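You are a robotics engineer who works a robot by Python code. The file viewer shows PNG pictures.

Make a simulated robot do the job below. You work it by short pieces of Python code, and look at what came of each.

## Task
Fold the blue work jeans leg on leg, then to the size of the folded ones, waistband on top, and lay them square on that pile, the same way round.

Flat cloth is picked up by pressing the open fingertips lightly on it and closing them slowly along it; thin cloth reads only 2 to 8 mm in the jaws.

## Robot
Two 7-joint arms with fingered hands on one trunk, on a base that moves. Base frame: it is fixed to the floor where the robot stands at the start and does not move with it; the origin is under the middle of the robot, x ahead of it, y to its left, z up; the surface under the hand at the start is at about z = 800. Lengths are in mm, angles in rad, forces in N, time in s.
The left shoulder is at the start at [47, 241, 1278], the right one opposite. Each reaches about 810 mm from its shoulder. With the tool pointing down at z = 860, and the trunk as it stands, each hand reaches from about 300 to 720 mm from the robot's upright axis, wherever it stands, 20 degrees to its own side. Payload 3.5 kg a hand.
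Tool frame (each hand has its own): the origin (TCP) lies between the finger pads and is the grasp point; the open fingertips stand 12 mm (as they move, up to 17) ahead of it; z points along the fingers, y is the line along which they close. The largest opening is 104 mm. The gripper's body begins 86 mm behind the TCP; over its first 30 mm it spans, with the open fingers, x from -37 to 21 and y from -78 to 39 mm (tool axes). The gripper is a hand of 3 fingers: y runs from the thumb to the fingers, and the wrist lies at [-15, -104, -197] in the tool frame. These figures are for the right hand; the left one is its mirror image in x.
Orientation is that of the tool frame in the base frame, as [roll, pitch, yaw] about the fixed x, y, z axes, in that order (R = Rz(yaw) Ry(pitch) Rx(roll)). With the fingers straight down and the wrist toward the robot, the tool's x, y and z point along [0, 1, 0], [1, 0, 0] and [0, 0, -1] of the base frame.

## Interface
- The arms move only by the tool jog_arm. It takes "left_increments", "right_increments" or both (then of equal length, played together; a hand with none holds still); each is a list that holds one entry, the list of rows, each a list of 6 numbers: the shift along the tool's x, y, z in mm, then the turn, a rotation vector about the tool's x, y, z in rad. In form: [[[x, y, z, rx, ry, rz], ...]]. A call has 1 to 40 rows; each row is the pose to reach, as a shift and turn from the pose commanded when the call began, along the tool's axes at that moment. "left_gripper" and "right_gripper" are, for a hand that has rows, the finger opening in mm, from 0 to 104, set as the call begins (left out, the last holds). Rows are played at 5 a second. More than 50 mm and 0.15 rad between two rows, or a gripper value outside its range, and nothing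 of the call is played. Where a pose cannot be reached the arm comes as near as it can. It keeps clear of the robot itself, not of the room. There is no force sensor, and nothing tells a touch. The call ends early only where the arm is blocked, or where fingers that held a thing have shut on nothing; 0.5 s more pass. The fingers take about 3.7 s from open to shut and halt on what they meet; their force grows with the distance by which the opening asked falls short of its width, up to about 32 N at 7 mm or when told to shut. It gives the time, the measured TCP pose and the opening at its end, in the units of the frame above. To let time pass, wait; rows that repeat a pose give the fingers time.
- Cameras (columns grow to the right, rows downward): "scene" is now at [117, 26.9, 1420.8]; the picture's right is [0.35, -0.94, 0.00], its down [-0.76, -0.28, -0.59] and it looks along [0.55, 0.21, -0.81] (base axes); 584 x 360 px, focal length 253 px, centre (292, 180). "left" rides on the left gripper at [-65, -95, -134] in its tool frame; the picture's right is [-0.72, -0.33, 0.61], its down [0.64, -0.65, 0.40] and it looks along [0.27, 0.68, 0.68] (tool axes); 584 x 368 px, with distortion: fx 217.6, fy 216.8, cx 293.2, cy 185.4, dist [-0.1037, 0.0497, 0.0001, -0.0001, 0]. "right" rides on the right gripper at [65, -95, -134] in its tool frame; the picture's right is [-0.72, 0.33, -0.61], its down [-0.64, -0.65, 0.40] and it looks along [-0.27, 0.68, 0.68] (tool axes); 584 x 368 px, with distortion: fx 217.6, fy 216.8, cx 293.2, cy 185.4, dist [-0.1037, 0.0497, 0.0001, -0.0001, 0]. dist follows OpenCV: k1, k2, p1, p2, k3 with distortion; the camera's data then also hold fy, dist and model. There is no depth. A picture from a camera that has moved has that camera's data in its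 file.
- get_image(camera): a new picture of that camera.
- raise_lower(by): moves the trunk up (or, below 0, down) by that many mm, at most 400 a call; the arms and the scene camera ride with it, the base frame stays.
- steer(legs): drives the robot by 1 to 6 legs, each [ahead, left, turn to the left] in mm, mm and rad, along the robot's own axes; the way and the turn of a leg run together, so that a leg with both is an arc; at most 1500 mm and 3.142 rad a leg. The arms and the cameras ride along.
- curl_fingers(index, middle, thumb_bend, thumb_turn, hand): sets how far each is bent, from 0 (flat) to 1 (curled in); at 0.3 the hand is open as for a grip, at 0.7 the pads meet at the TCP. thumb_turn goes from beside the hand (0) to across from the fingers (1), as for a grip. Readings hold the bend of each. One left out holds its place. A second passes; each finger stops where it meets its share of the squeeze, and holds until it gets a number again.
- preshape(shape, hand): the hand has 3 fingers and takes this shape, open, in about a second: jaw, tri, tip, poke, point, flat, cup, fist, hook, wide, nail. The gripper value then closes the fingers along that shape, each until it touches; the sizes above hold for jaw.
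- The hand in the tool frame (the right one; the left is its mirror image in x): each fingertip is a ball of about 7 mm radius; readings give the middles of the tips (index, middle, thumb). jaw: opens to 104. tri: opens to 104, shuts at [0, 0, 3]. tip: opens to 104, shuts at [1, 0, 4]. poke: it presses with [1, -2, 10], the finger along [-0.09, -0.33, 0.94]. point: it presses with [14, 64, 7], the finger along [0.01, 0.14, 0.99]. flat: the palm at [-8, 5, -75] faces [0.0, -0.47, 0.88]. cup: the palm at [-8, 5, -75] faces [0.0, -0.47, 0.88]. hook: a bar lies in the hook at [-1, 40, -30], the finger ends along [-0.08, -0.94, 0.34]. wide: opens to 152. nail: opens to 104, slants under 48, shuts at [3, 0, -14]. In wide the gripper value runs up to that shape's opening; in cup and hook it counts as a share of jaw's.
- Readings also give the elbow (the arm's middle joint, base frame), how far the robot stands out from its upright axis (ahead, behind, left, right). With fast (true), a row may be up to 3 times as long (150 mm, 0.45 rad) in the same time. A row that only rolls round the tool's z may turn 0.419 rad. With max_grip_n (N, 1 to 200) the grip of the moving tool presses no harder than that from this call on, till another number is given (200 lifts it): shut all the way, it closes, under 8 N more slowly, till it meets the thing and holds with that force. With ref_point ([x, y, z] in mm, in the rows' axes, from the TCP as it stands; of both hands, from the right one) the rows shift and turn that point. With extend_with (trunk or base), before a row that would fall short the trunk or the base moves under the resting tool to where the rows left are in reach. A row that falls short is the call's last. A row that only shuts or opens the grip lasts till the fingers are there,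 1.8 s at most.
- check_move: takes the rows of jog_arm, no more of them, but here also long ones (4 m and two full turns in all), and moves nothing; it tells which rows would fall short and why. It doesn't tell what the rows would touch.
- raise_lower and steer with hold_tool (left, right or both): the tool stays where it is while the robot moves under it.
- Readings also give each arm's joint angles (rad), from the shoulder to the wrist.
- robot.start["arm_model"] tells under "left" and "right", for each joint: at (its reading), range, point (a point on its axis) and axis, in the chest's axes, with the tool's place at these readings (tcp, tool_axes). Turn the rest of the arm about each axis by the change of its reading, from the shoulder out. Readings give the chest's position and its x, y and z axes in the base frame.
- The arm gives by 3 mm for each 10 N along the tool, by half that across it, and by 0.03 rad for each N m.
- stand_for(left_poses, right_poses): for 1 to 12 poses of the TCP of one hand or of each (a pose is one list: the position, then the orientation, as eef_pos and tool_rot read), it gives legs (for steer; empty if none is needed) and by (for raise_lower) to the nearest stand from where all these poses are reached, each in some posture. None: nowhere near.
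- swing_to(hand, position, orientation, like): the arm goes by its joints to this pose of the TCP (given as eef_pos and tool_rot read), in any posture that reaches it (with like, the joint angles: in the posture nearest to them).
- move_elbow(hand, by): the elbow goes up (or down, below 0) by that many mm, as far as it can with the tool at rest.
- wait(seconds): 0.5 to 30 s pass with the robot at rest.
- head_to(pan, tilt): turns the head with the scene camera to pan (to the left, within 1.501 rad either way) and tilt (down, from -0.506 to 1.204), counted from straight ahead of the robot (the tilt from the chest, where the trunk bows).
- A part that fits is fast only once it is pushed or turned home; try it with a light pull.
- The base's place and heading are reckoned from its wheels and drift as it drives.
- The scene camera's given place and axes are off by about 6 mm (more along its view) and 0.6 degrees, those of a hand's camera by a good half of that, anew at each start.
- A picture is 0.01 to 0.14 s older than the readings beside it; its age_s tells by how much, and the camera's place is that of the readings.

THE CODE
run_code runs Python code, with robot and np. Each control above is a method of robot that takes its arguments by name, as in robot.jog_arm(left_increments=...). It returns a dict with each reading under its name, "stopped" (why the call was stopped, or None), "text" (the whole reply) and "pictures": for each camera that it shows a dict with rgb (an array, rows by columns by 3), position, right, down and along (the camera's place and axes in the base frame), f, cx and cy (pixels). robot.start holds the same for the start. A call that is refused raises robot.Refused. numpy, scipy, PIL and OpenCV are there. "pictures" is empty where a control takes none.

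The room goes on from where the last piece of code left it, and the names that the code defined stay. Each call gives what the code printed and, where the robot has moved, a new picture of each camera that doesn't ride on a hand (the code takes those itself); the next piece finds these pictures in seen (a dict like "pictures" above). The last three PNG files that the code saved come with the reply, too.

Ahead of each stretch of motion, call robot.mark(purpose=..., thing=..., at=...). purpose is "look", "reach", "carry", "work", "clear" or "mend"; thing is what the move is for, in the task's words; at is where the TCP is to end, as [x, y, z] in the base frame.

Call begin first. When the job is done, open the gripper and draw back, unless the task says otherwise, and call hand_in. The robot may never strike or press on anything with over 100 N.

Request:
begin()

```text
The code runs in /workdir/runs/start0.
time_s: 0.0
left_eef_pos: [492.3, 197.9, 1065.8]
left_tool_rot: [-3.136, 0.002, 1.567]
left_width: 103.6
left_shape: jaw
left_bend: [0.3, 0.3, 0.3, 0.97]
left_fingertips: [[-6.2, 58.2, 4.2], [10.4, 59.1, 4.4], [-0.2, -58.6, 2.8]]
left_joint angles: [0.963, 0.71, -0.773, 2.084, 0.681, -1.696, 0.904]
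left_elbow: [248.0, 422.0, 1141.0]
right_eef_pos: [420.2, -216.7, 1035.6]
right_tool_rot: [-3.142, 0.0, 1.571]
right_width: 103.6
right_shape: jaw
right_bend: [0.3, 0.3, 0.3, 0.97]
right_fingertips: [[6.0, 58.1, 3.4], [-11.3, 58.6, 3.9], [0.1, -59.3, 2.2]]
right_joint angles: [0.611, 0.754, -0.548, 2.37, 0.564, -1.778, 0.881]
right_elbow: [186.0, -436.1, 1093.0]
trunk travel left (down, up): [-374.0, 380.0]
robot x, y, heading: [-2.1, -0.1, 0.001]
stands out: [570.0, 240.0, 500.0, 510.0]
chest position: [27.4, -0.0, 1279.7]
chest axes: [[0.9971, 0.0, -0.076], [0.0, 1.0, 0.0], [0.076, 0.0, 0.9971]]
head pan, tilt: [0.36, 0.942]
at 0 s; pictures: scene
```

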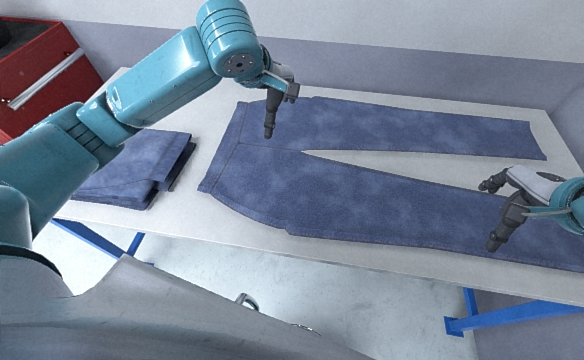

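```python
from PIL import Image
import cv2, json
print(robot.start.keys())
for k,v in robot.start.items():
    if k not in('pictures','text'): print(k,v)
def save(p,name,s=2):
    Image.fromarray(p['rgb']).resize((p['rgb'].shape[1]*s,p['rgb'].shape[0]*s),Image.LANCZOS).save(name)
P={}
for c in ['scene','left','right']:
    r=robot.get_image(camera=c); p=r['pictures'][c]; P[c]=p
    print({k:v for k,v in p.items() if k!='rgb'})
    save(p,c+'.png',3 if c=='scene' else 2)
```

```text
dict_keys(['stopped', 'text', 'time_s', 'left_eef_pos', 'left_tool_rot', 'left_width', 'left_shape', 'left_bend', 'left_fingertips', 'left_joint angles', 'left_elbow', 'right_eef_pos', 'right_tool_rot', 'right_width', 'right_shape', 'right_bend', 'right_fingertips', 'right_joint angles', 'right_elbow', 'trunk travel left (down, up)', 'robot x, y, heading', 'stands out', 'chest position', 'chest axes', 'head pan, tilt', 'pictures', 'arm_model'])
stopped None
time_s 0.0
left_eef_pos [492.3, 197.9, 1065.8]
left_tool_rot [-3.136, 0.002, 1.567]
left_width 103.6
left_shape jaw
left_bend [0.3, 0.3, 0.3, 0.97]
left_fingertips [[-6.2, 58.2, 4.2], [10.4, 59.1, 4.4], [-0.2, -58.6, 2.8]]
left_joint angles [0.963, 0.71, -0.773, 2.084, 0.681, -1.696, 0.904]
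left_elbow [248.0, 422.0, 1141.0]
right_eef_pos [420.2, -216.7, 1035.6]
right_tool_rot [-3.142, 0.0, 1.571]
right_width 103.6
right_shape jaw
right_bend [0.3, 0.3, 0.3, 0.97]
right_fingertips [[6.0, 58.1, 3.4], [-11.3, 58.6, 3.9], [0.1, -59.3, 2.2]]
right_joint angles [0.611, 0.754, -0.548, 2.37, 0.564, -1.778, 0.881]
right_elbow [186.0, -436.1, 1093.0]
trunk travel left (down, up) [-374.0, 380.0]
robot x, y, heading [-2.1, -0.1, 0.001]
stands out [570.0, 240.0, 500.0, 510.0]
chest position [27.4, -0.0, 1279.7]
chest axes [[0.9971, 0.0, -0.076], [0.0, 1.0, 0.0], [0.076, 0.0, 0.9971]]
head pan, tilt [0.36, 0.942]
arm_model {'left': {'at': [0.96272, 0.71087, -0.77231, 2.08357, 0.6812, -1.69629, 0.90426], 'range': [[-1.15192, 2.96706], [-0.40143, 2.56563], [-2.56563, 2.56563], [0.03491, 2.51327], [-2.86234, 2.86234], [-2.00713, 2.00713], [-3.00197, 3.00197]], 'point': [[20.0, 173.5, 0.0], [20.0, 240.5, 0.0], [76.3, 299.6, -39.2], [230.1, 422.1, -121.1], [290.3, 361.4, -83.0], [361.6, 213.6, 11.3], [397.8, 213.4, -30.2]], 'axis': [[0.0, -1.0, 0.0], [0.5712, 0.0, 0.8208], [-0.622, -0.6524, 0.4329], [-0.0151, -0.5428, -0.8397], [-0.3769, 0.781, -0.498], [-0.5949, -0.6162, -0.5161], [-0.6572, 0.0031, 0.7537]], 'slides': [False, False, False, False, False, False, False], 'tcp': [479.8, 197.9, -178.0], 'tool_axes': [[0.004, 1.0, -0.0007], [0.9974, -0.004, 0.0713], [0.0713, -0.001, -0.9975]]}, 'right': {'at': [0.61104, 0.75381, -0.54803, 2.36963, 0.56357, -1.77936, 0.88226], 'range': [[-1.15192, 2.96706], [-0.40143, 2.56563], [-2.56563, 2.56563], [0.03491, 2.51327], [-2.86234, 2.86234], [-2.00713, 2.00713], [-3.00197, 3.00197]], 'point': [[20.0, -173.5, 0.0], [20.0, -240.5, 0.0], [57.9, -302.4, -54.0], [172.1, -436.0, -174.4], [228.6, -374.6, -131.9], [291.2, -231.6, -24.8], [327.5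, -231.7, -66.1]], 'axis': [[0.0, -1.0, 0.0], [-0.819, 0.0, -0.5738], [0.4184, -0.6844, -0.5972], [0.0915, -0.6224, 0.7773], [0.3305, 0.7553, 0.5659], [0.5792, -0.6357, 0.5103], [0.6606, -0.0007, -0.7507]], 'slides': [False, False, False, False, False, False, False], 'tcp': [410.3, -216.7, -213.5], 'tool_axes': [[0.0007, 1.0, -0.0003], [0.9971, -0.0007, 0.0758], [0.0758, -0.0004, -0.9971]]}}
{'position': array([ 117. ,   26.9, 1420.8]), 'right': array([ 0.3512, -0.9363,  0.    ]), 'down': array([-0.7573, -0.284 , -0.5881]), 'along': array([ 0.5506,  0.2065, -0.8088]), 'f': 252.8, 'cx': 292.0, 'cy': 180.0, 'age_s': 0.111}
{'position': array([ 397.7,  133.3, 1199.9]), 'right': array([-0.3312, -0.7178, -0.6124]), 'down': array([-0.6516,  0.6434, -0.4018]), 'along': array([ 0.6824,  0.2659, -0.6809]), 'f': 217.6, 'cx': 293.2, 'cy': 185.4, 'fy': 216.8, 'dist': array([-1.037e-01,  4.970e-02,  1.000e-04, -1.000e-04,  0.000e+00]), 'model': 'radial', 'age_s': 0.095}
{'position': array([ 324.9, -151.5, 1170.4]), 'right': array([ 0.3249, -0.7199,  0.6134]), 'down': array([-0.653 , -0.6399, -0.4052]), 'along': array([ 0.6843, -0.2689, -0.6779]), 'f': 217.6, 'cx': 293.2, 'cy': 185.4, 'fy': 216.8, 'dist': array([-1.037e-01,  4.970e-02,  1.000e-04, -1.000e-04,  0.000e+00]), 'model': 'radial', 'age_s': 0.102}
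at 0 s; pictures: scene.png, left.png, right.png
```

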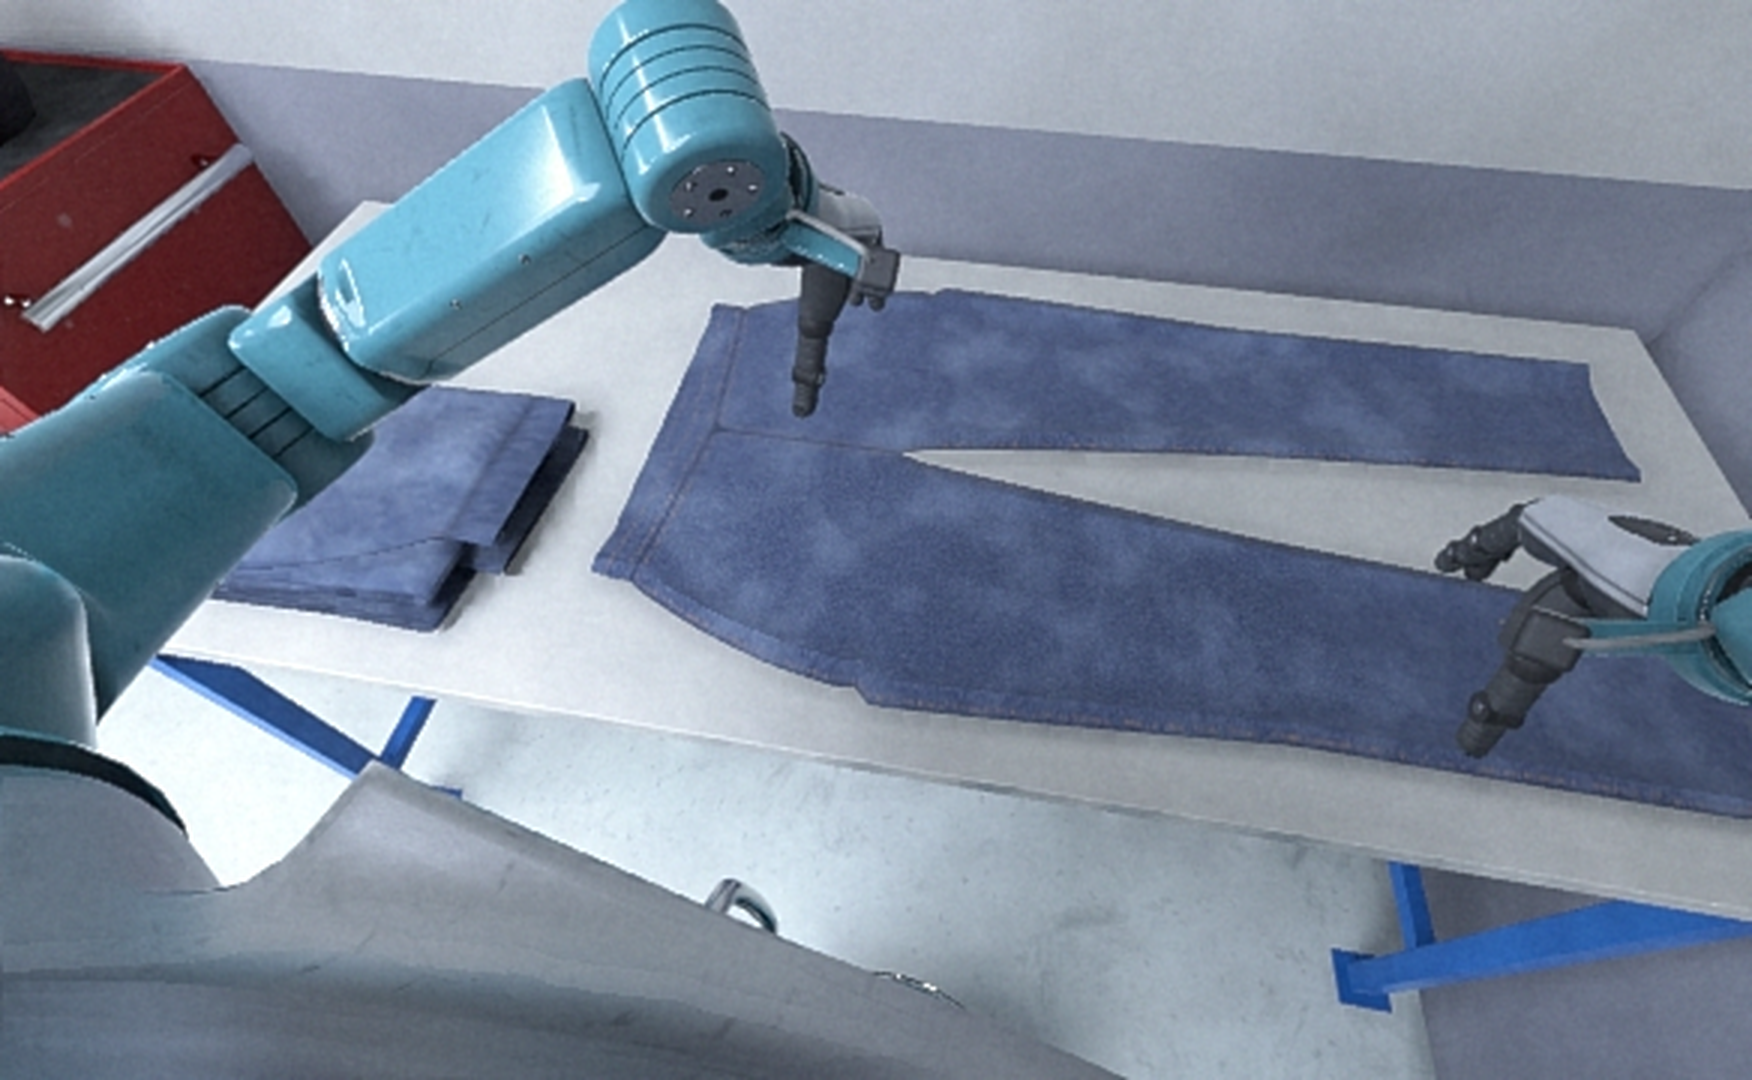

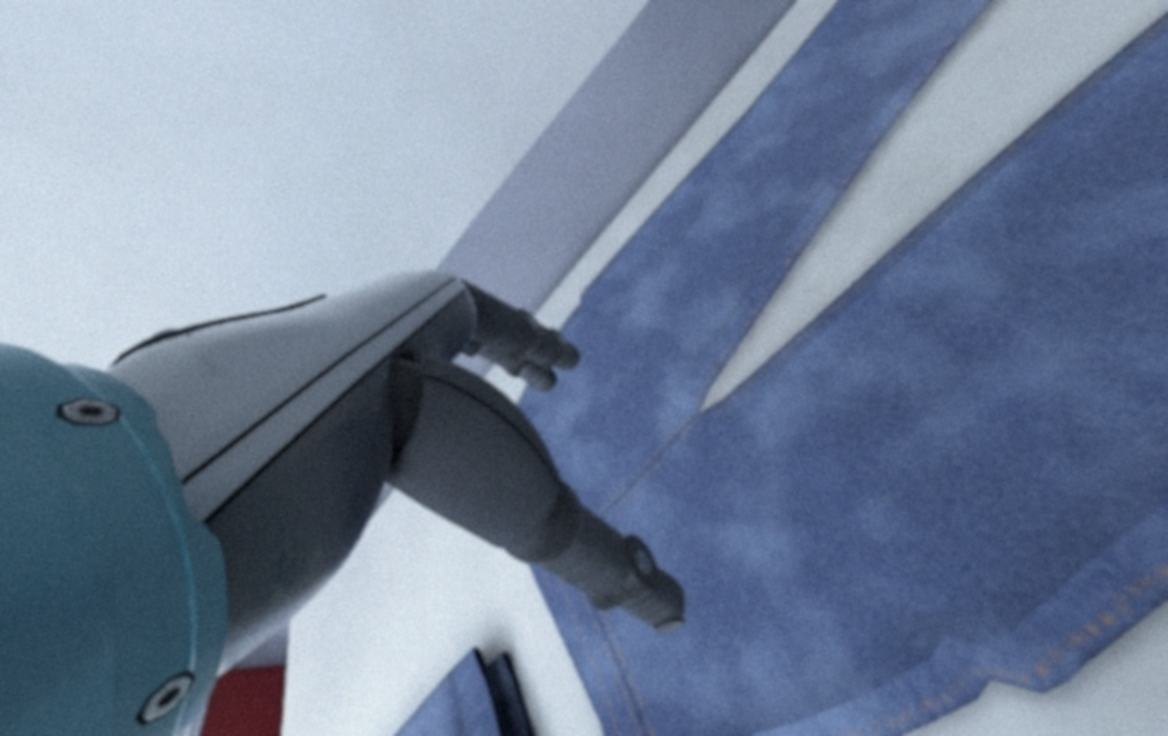

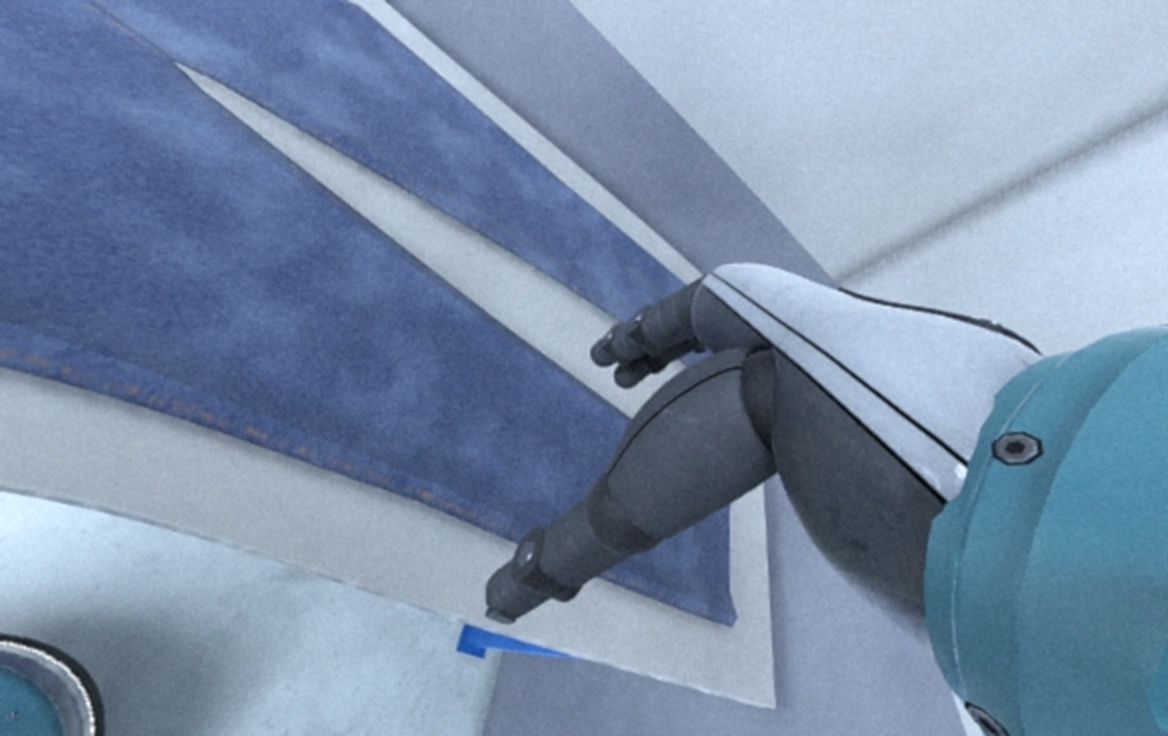

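```python
from scipy.spatial.transform import Rotation as Rot
from PIL import ImageDraw
def ray(p,u,v):
    if 'dist' in p:
        K=np.array([[p['f'],0,p['cx']],[0,p['fy'],p['cy']],[0,0,1]])
        x,y=cv2.undistortPointsIter(np.array([[[u,v]]],float),K,np.array(p['dist']),None,None,(3,50,1e-9))[0,0]
    else: x,y=(u-p['cx'])/p['f'],(v-p['cy'])/p['f']
    d=np.array(p['along'])+x*np.array(p['right'])+y*np.array(p['down'])
    return np.array(p['position']),d/np.linalg.norm(d)
def bp(p,u,v,z=800):
    o,d=ray(p,u,v); return o+d*(z-o[2])/d[2]
def proj(p,X):
    X=np.asarray(X,float)-p['position']
    zc=X@p['along']; x=(X@p['right'])/zc; y=(X@p['down'])/zc
    if 'dist' in p:
        k1,k2,p1,p2,k3=p['dist']; r2=x*x+y*y; s=1+k1*r2+k2*r2*r2+k3*r2**3
        x,y=x*s+2*p1*x*y+p2*(r2+2*x*x), y*s+p1*(r2+2*y*y)+2*p2*x*y
        u,v=p['cx']+p['f']*x,p['cy']+p['fy']*y
    else: u,v=p['cx']+p['f']*x,p['cy']+p['f']*y
    u=np.where(zc>0,u,-1e4); return u,v
def tri(obs):
    A=np.zeros((3,3));b=np.zeros(3)
    for p,u,v in obs:
        o,d=ray(p,u,v); M=np.eye(3)-np.outer(d,d); A+=M; b+=M@o
    X=np.linalg.solve(A,b)
    return X,[np.round(np.array(proj(p,X))-[u,v],1) for p,u,v in obs]
def top(p,name=None,z=800,xr=(100,1200),yr=(-800,1000),s=1.0,grid=100):
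    xs=np.arange(xr[1],xr[0],-1/s); ys=np.arange(yr[1],yr[0],-1/s)
    Y,X=np.meshgrid(ys,xs)
    u,v=proj(p,np.stack([X,Y,np.full_like(X,z)],-1))
    im=cv2.remap(p['rgb'],u.astype('f4'),v.astype('f4'),cv2.INTER_CUBIC)
    I=Image.fromarray(im); d=ImageDraw.Draw(I,'RGBA')
    if grid:
        for x in range(int(np.ceil(xr[0]/grid))*grid,int(xr[1]),grid):
            r=(xr[1]-x)*s; d.line([(0,r),(I.width,r)],fill=(255,255,0,70)); d.text((2,r),str(x),fill=(255,0,0))
        for y in range(int(np.ceil(yr[0]/grid))*grid,int(yr[1]),grid):
            c=(yr[1]-y)*s; d.line([(c,0),(c,I.height)],fill=(255,255,0,70)); d.text((c+2,2),str(y),fill=(255,0,0))
    if name: I.save(name)
    return I
top(P['scene'],'t_scene.png'); top(P['left'],'t_left.png'); top(P['right'],'t_right.png')
print(tri([(P['scene'],903/3,454/3),(P['left'],702/2,410/2),(P['right'],175/2,63/2)]))
print(tri([(P['scene'],868/3,703/3),(P['left'],1042/2,692/2)]))
```

```text
(array([643.14687295, 193.08600345, 806.01711843]), [array([-0. ,  2.8]), array([-1.8, -2.1]), array([-0.7, -2.8])])
(array([359.59758778, 127.31536227, 828.53297872]), [array([-0.9, -0. ]), array([ 1.2, -1.6])])
at 0 s; pictures: t_scene.png, t_left.png, t_right.png
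```

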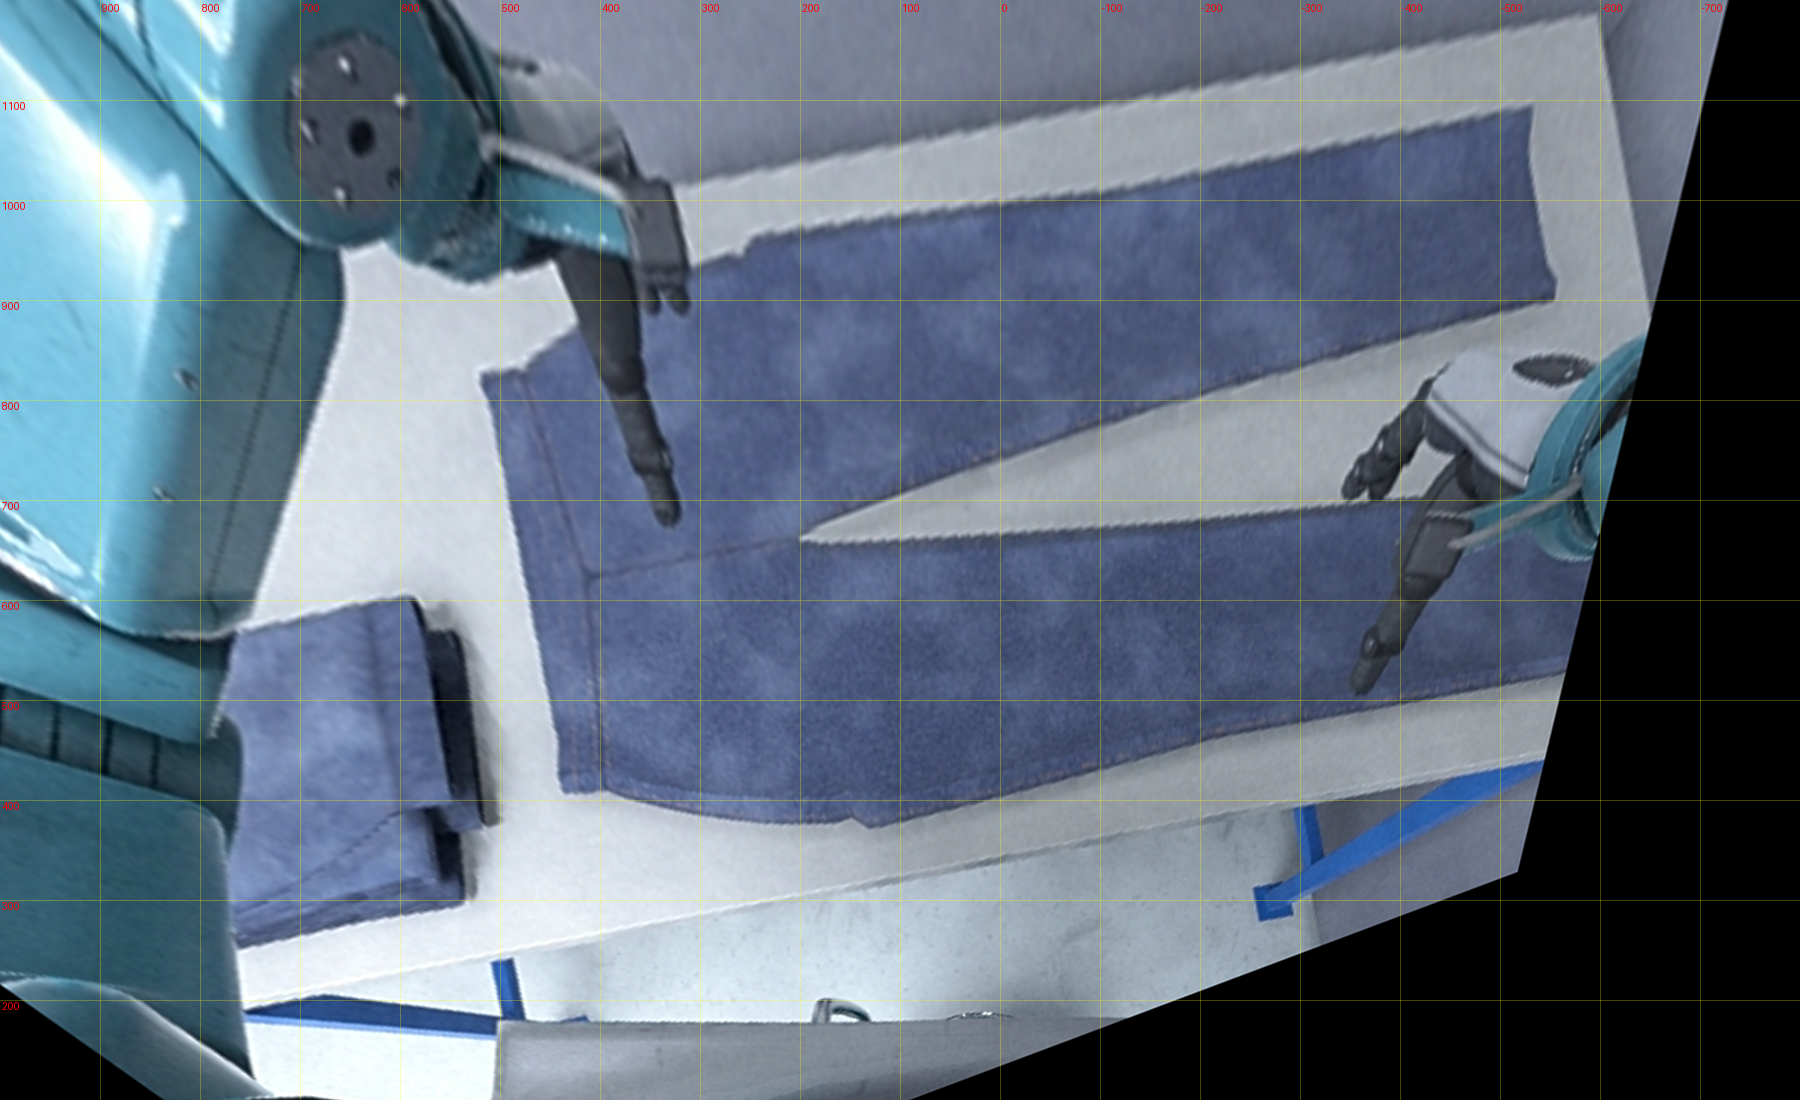

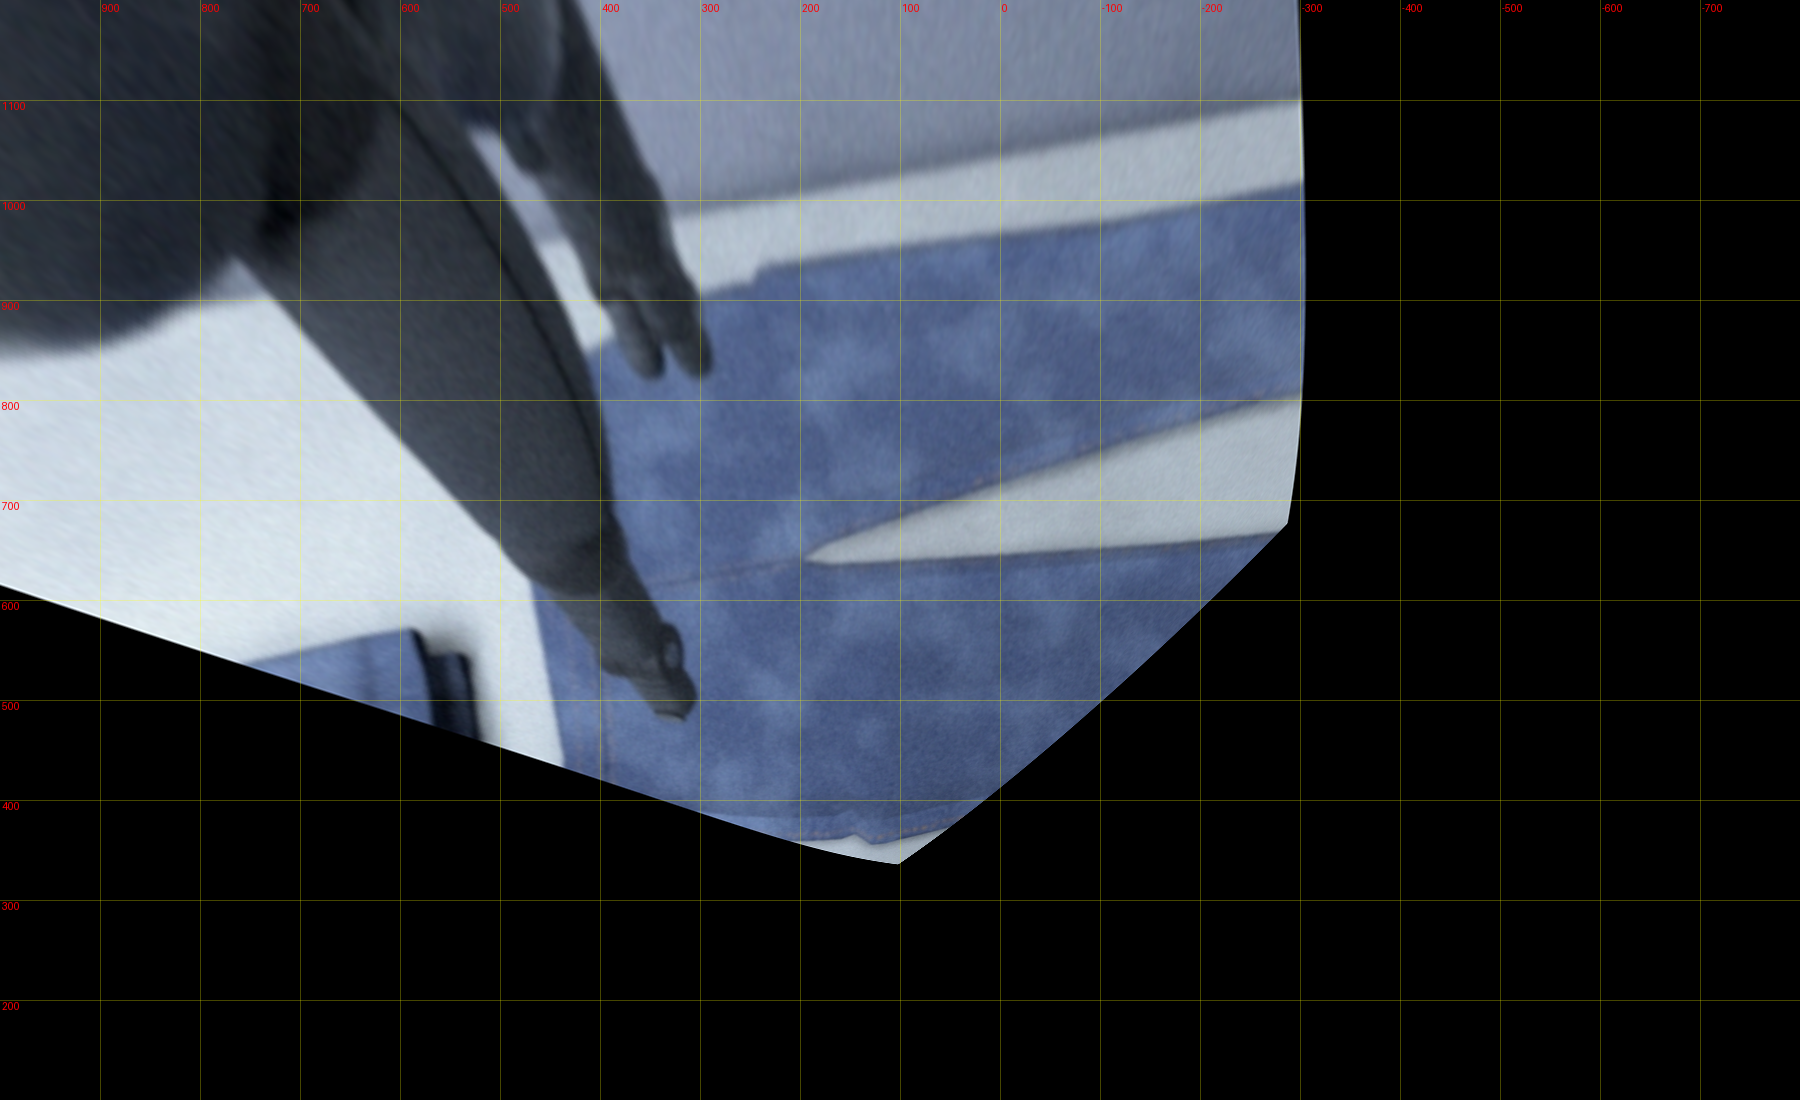

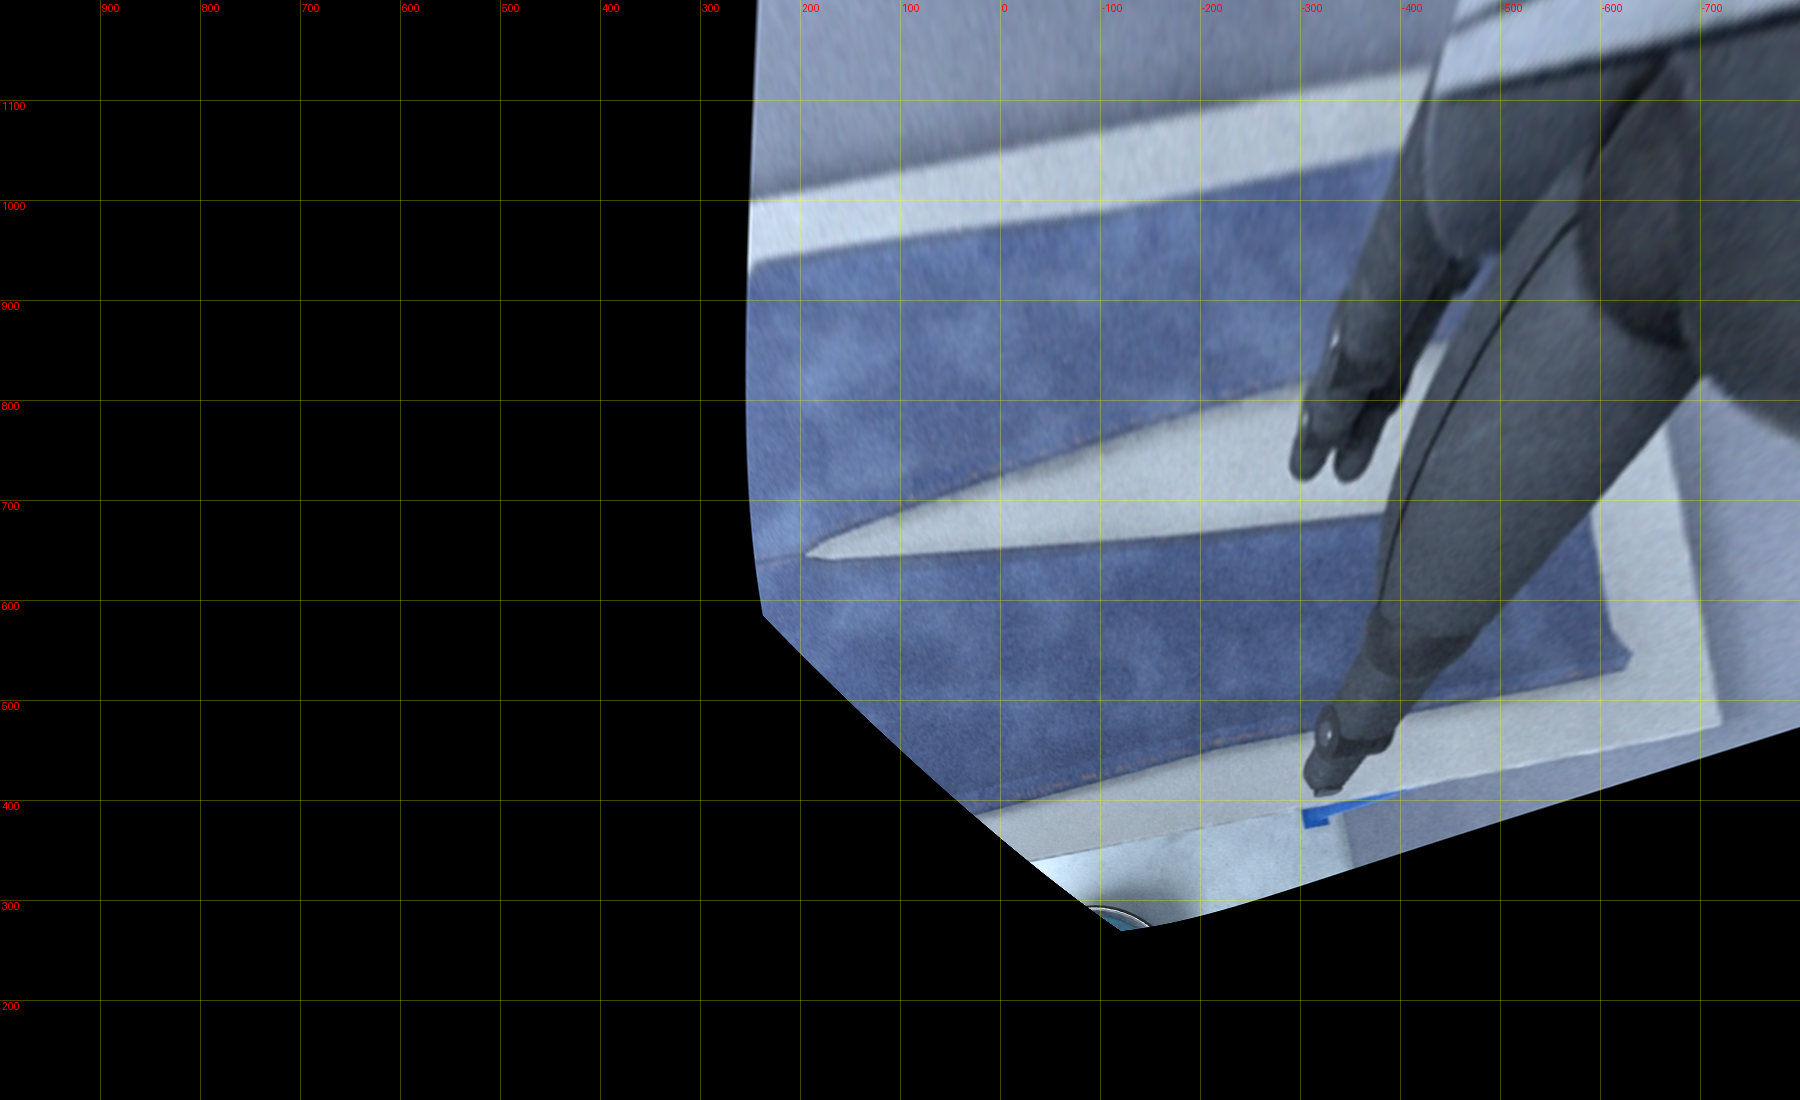

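```python
TH=0.188
Rz=lambda t:np.array([[np.cos(t),-np.sin(t),0],[np.sin(t),np.cos(t),0],[0,0,1]])
def T2B(X): return Rz(TH)@np.asarray(X,float)
def B2T(X): return Rz(-TH)@np.asarray(X,float)
np.set_printoptions(precision=1,suppress=True)
S=P['scene'];R_=P['right'];L_=P['left']
for n,(u,v) in dict(tab_farleft=(365,203),tab_farright=(1635,329),ne1=(170,650),ne2=(1750,918),wfar=(714,305),wnear=(593,570),crotch=(903,454),hemfo=(1588,365),hemfi=(1641,481),hipn=(868,703),hipf=(945,290)).items():
    print(n,B2T(bp(S,u/3,v/3)))
print('floor-wall right',[B2T(bp(S,u/3,v/3,0)) for u,v in[(1425,1000),(1437,1078)]],[B2T(bp(R_,u/2,v/2,0)) for u,v in[(497,660),(482,734)]])
print('corner',B2T(tri([(S,1750/3,255/3),(R_,838/2,287/2)])[0]))
# vertical wall corner: azimuth lines
for p,pts,s in[(S,[(1660,335),(1745,258)],3),(R_,[(840,285),(1160,108)],2)]:
    for u,v in pts:
        o,d=ray(p,u/s,v/s);o=B2T(o);d=B2T(d);print(o,[ (o+d*(a-o[0])/d[0]) for a in(1050,1100,1150)])
def Rtool(yaw=0,tilt=0,roll=0):
    # yaw about z (table frame), tilt: fingers lean away from robot along tool y
    R0=np.array([[0,1,0],[1,0,0],[0,0,-1.]]).T
    return Rz(TH+yaw)@Rot.from_euler('y',-tilt).as_matrix()@Rot.from_euler('x',roll).as_matrix()@R0
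def pose(X,R): return list(T2B(X))+list(Rot.from_matrix(R).as_euler('xyz'))
for tilt in(0,0.3,0.6):
  for yw in (0,0.4):
    r=robot.stand_for(left_poses=[pose([880,320,812],Rtool(yw,tilt)),pose([470,320,820],Rtool(0,0.3))],right_poses=[pose([945,-680,812],Rtool(-yw,tilt)),pose([410,-680,820],Rtool(0,0.3))])
    print(tilt,yw,r['text'])
```

```text
tab_farleft [1048.8  940.1  800. ]
tab_farright [1054.7 -811.4  800. ]
ne1 [332.2 697.1 800. ]
ne2 [ 333.  -617.5  800. ]
wfar [902.8 354.4 800. ]
wnear [481.5 349.4 800. ]
crotch [685.4  71.9 800. ]
hemfo [ 971.3 -727.3  800. ]
hemfi [ 781.4 -714.1  800. ]
hipn [389.7  58.2 800. ]
hipf [985.8  60.7 800. ]
floor-wall right [array([ 387.1, -844.8,    0. ]), array([ 282. , -837.4,    0. ])] [array([ 348. , -831.6,    0. ]), array([ 195.5, -843.7,    0. ])]
corner [ 834.3 -660.  1029. ]
[ 120.     4.6 1420.8] [array([1050. , -840.1,  798.2]), array([1100. , -885.5,  764.7]), array([1150. , -930.9,  731.2])]
[ 120.     4.6 1420.8] [array([1050. , -845. ,  908.2]), array([1100. , -890.7,  880.6]), array([1150. , -936.4,  853.1])]
[ 290.9 -209.6 1170.4] [array([1050. , -851.1,  978.5]), array([1100. , -893.4,  965.9]), array([1150. , -935.6,  953.2])]
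[ 290.9 -209.6 1170.4] [array([1050. , -837.3, 1385.2]), array([1100. , -878.6, 1399.4]), array([1150. , -919.9, 1413.5])]
0 0 legs: None
by: None
0 0.4 legs: None
by: None
0.3 0 legs: None
by: None
0.3 0.4 legs: None
by: None
0.6 0 legs: None
by: None
0.6 0.4 legs: [[300.0, -225.0, 0.0], [0.0, 0.0, 0.262]]
by: -100.0
at 0 s; pictures: scene
```

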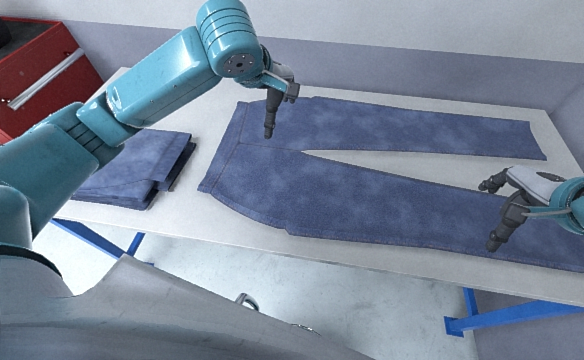

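```python
st=dict(robot.start)
def Rm(r,h): return Rot.from_euler('xyz',r[h+'_tool_rot']).as_matrix()
def row(p0,R0,p,R): return list(R0.T@(np.asarray(p)-p0))+list(Rot.from_matrix(R0.T@R).as_rotvec())
p0=np.array(st['right_eef_pos']);R0=Rm(st,'right')
for X in([700,-450,812],[780,-450,812],[850,-450,812],[900,-300,812]):
  for tilt in(0.3,0.6):
    R=Rz(-TH)@Rtool(-0.3,tilt)
    r=robot.check_move(right_increments=[[row(p0,R0,X,R)]])
    print(X,tilt,r['text'])
print(r.keys())
```

```text
[700, -450, 812] 0.3 right hand would fall short: row 1 (row 1: the arm is stretched; short by 32.0 mm and 0.035 rad; the last pose is in reach with the trunk moved by -150.0 mm; with extend_with the robot looks for a place from which the rows are in reach)
right fingertips at the last pose, as now bent (base frame): [[755.0, -461.0, 826.0], [751.0, -478.0, 826.0], [646.0, -434.0, 793.0]]
[700, -450, 812] 0.6 right hand would fall short: row 1 (row 1: the arm is stretched; short by 31.0 mm and 0.052 rad; the last pose is in reach with the trunk moved by -100.0 mm; with extend_with the robot looks for a place from which the rows are in reach)
right fingertips at the last pose, as now bent (base frame): [[749.0, -459.0, 842.0], [745.0, -476.0, 842.0], [654.0, -436.0, 777.0]]
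[780, -450, 812] 0.3 right hand would fall short: row 1 (row 1: the arm is stretched; short by 105.0 mm and 0.087 rad; the last pose is in reach with the trunk moved by -250.0 mm; with extend_with the robot looks for a place from which the rows are in reach)
right fingertips at the last pose, as now bent (base frame): [[835.0, -461.0, 826.0], [831.0, -478.0, 826.0], [726.0, -434.0, 793.0]]
[780, -450, 812] 0.6 right hand would fall short: row 1 (row 1: the arm is stretched; short by 92.0 mm and 0.122 rad; the last pose is in reach with the trunk moved by -200.0 mm; with extend_with the robot looks for a place from which the rows are in reach)
right fingertips at the last pose, as now bent (base frame): [[829.0, -459.0, 842.0], [825.0, -476.0, 842.0], [734.0, -436.0, 777.0]]
[850, -450, 812] 0.3 right hand would fall short: row 1 (row 1: the arm is stretched; short by 170.0 mm and 0.14 rad; the last pose is in reach with the trunk moved by -300.0 mm; with extend_with the robot looks for a place from which the rows are in reach)
right fingertips at the last pose, as now bent (base frame): [[905.0, -461.0, 826.0], [901.0, -478.0, 825.0], [796.0, -434.0, 792.0]]
[850, -450, 812] 0.6 right hand would fall short: row 1 (row 1: the arm is stretched; short by 153.0 mm and 0.175 rad; the last pose is in reach with the trunk moved by -300.0 mm; with extend_with the robot looks for a place from which the rows are in reach)
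right fingertips at the last pose, as now bent (base frame): [[899.0, -459.0, 842.0], [895.0, -476.0, 842.0], [804.0, -436.0, 777.0]]
[900, -300, 812] 0.3 right hand would fall short: row 1 (row 1: the arm is stretched; short by 191.0 mm and 0.157 rad; the last pose is in reach with the trunk moved by -350.0 mm; with extend_with the robot looks for a place from which the rows are in reach)
right fingertips at the last pose, as now bent (base frame): [[955.0, -311.0, 826.0], [952.0, -328.0, 825.0], [847.0, -284.0, 792.0]]
[900, -300, 812] 0.6 right hand would fall short: row 1 (row 1: the arm is stretched; short by 174.0 mm and 0.209 rad; the last pose is in reach with the trunk moved by -350.0 mm; with extend_with the robot looks for a place from which the rows are in reach)
right fingertips at the last pose, as now bent (base frame): [[949.0, -309.0, 842.0], [945.0, -326.0, 842.0], [854.0, -286.0, 777.0]]
dict_keys(['stopped', 'text', 'right hand would fall short', 'right fingertips at the last pose, as now bent (base frame)', 'pictures'])
at 0 s; pictures: scene
```

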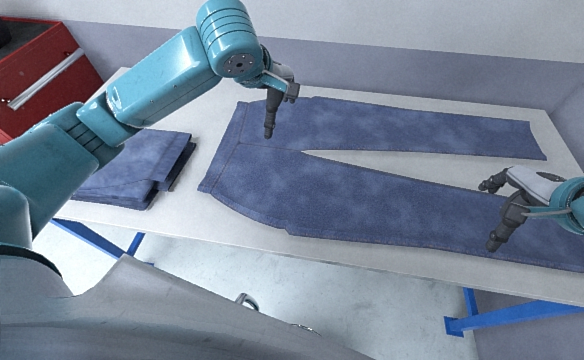

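```python
import re
W=np.array([-15,-104,-197.])
for x in range(680,1041,20):
    X=np.array([x,-241,812.]);R=Rz(-TH)@Rtool(0,0)
    r=robot.check_move(right_increments=[[row(p0,R0,X,R)]])
    t=r['text'].split('\n')[0]
    print(x,(X+R@W),t[t.find('short by'):][:170])
```

```text
680 [ 576. -256. 1009.] short by 11.0 mm and 0.0 rad; the last pose is in reach with the trunk moved by -100.0 mm; with extend_with the robot looks for a place from which the rows are in reach)
700 [ 596. -256. 1009.] short by 29.0 mm and 0.0 rad; the last pose is in reach with the trunk moved by -150.0 mm; with extend_with the robot looks for a place from which the rows are in reach)
720 [ 616. -256. 1009.] short by 47.0 mm and 0.0 rad; the last pose is in reach with the trunk moved by -150.0 mm; with extend_with the robot looks for a place from which the rows are in reach)
740 [ 636. -256. 1009.] short by 66.0 mm and 0.0 rad; the last pose is in reach with the trunk moved by -200.0 mm; with extend_with the robot looks for a place from which the rows are in reach)
760 [ 656. -256. 1009.] short by 84.0 mm and 0.0 rad; the last pose is in reach with the trunk moved by -250.0 mm; with extend_with the robot looks for a place from which the rows are in reach)
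780 [ 676. -256. 1009.] short by 102.0 mm and 0.0 rad; the last pose is in reach with the trunk moved by -300.0 mm; with extend_with the robot looks for a place from which the rows are in reach)
800 [ 696. -256. 1009.] short by 121.0 mm and 0.0 rad; the last pose is in reach with the trunk moved by -350.0 mm; with extend_with the robot looks for a place from which the rows are in reach)
820 [ 716. -256. 1009.] short by 139.0 mm and 0.0 rad; the last pose is in reach with the trunk moved by -300.0 mm; with extend_with the robot looks for a place from which the rows are in reach)
840 [ 736. -256. 1009.] short by 158.0 mm and 0.0 rad; the last pose is in reach with the trunk moved by -300.0 mm; with extend_with the robot looks for a place from which the rows are in reach)
860 [ 756. -256. 1009.] short by 178.0 mm and 0.0 rad; no clear posture reaches the last pose from here; it does with the base 100.0 mm ahead and 0.0 to the left and the trunk moved by -300.0; w
880 [ 776. -256. 1009.] short by 195.0 mm and 0.0 rad; no clear posture reaches the last pose from here; it does with the base 100.0 mm ahead and 0.0 to the left and the trunk moved by -300.0; w
900 [ 796. -256. 1009.] short by 214.0 mm and 0.0 rad; no clear posture reaches the last pose from here; it does with the base 200.0 mm ahead and 0.0 to the left and the trunk moved by -150.0; w
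920 [ 816. -256. 1009.] short by 233.0 mm and 0.0 rad; no clear posture reaches the last pose from here; it does with the base 200.0 mm ahead and 0.0 to the left and the trunk moved by -150.0; w
940 [ 836. -256. 1009.] short by 251.0 mm and 0.0 rad; no clear posture reaches the last pose from here; it does with the base 200.0 mm ahead and 0.0 to the left and the trunk moved by -300.0; w
960 [ 856. -256. 1009.] short by 271.0 mm and 0.0 rad; no clear posture reaches the last pose from here; it does with the base 200.0 mm ahead and 0.0 to the left and the trunk moved by -300.0; w
980 [ 876. -256. 1009.] short by 289.0 mm and 0.0 rad; no clear posture reaches the last pose from here; it does with the base 200.0 mm ahead and 0.0 to the left and the trunk moved by -300.0; w
1000 [ 896. -256. 1009.] short by 308.0 mm and 0.0 rad; no clear posture reaches the last pose from here; it does with the base 300.0 mm ahead and 0.0 to the left and the trunk moved by -150.0; w
1020 [ 916. -256. 1009.] short by 327.0 mm and 0.0 rad; no clear posture reaches the last pose from here; it does with the base 300.0 mm ahead and 0.0 to the left and the trunk moved by -150.0; w
1040 [ 936. -256. 1009.] short by 348.0 mm and 0.0 rad; no clear posture reaches the last pose from here; it does with the base 300.0 mm ahead and 0.0 to the left and the trunk moved by -300.0; w
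at 0 s; pictures: scene
```

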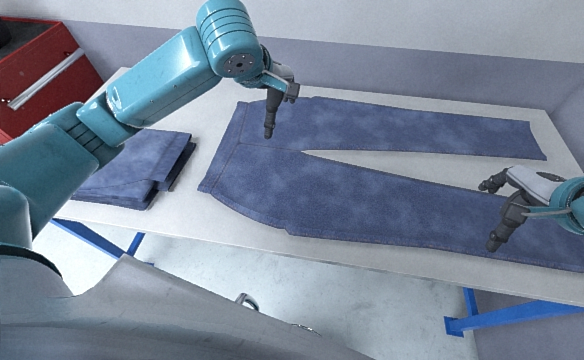

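```python
def avg(c,n=6):
    ps=[robot.get_image(camera=c)['pictures'][c] for i in range(n)]
    p=dict(ps[-1]); p['rgb']=np.mean([q['rgb'].astype(float) for q in ps],0).round().astype('u1'); return p
def crop(p,box,name,s=8,gam=1.0):
    a=p['rgb'][box[1]:box[3],box[0]:box[2]]; a=(255*(a/255.)**gam).astype('u1')
    Image.fromarray(a).resize((a.shape[1]*s,a.shape[0]*s),Image.BICUBIC).save(name)
P0={c:avg(c) for c in['scene','left','right']}
crop(P0['scene'],(55,110,215,230),'a.png',10,0.7)
crop(P0['scene'],(185,80,385,250),'b.png',8,0.8)
crop(P0['right'],(0,150,420,368),'c.png',4,0.8)
```

```text
at 0 s; pictures: a.png, b.png, c.png
```

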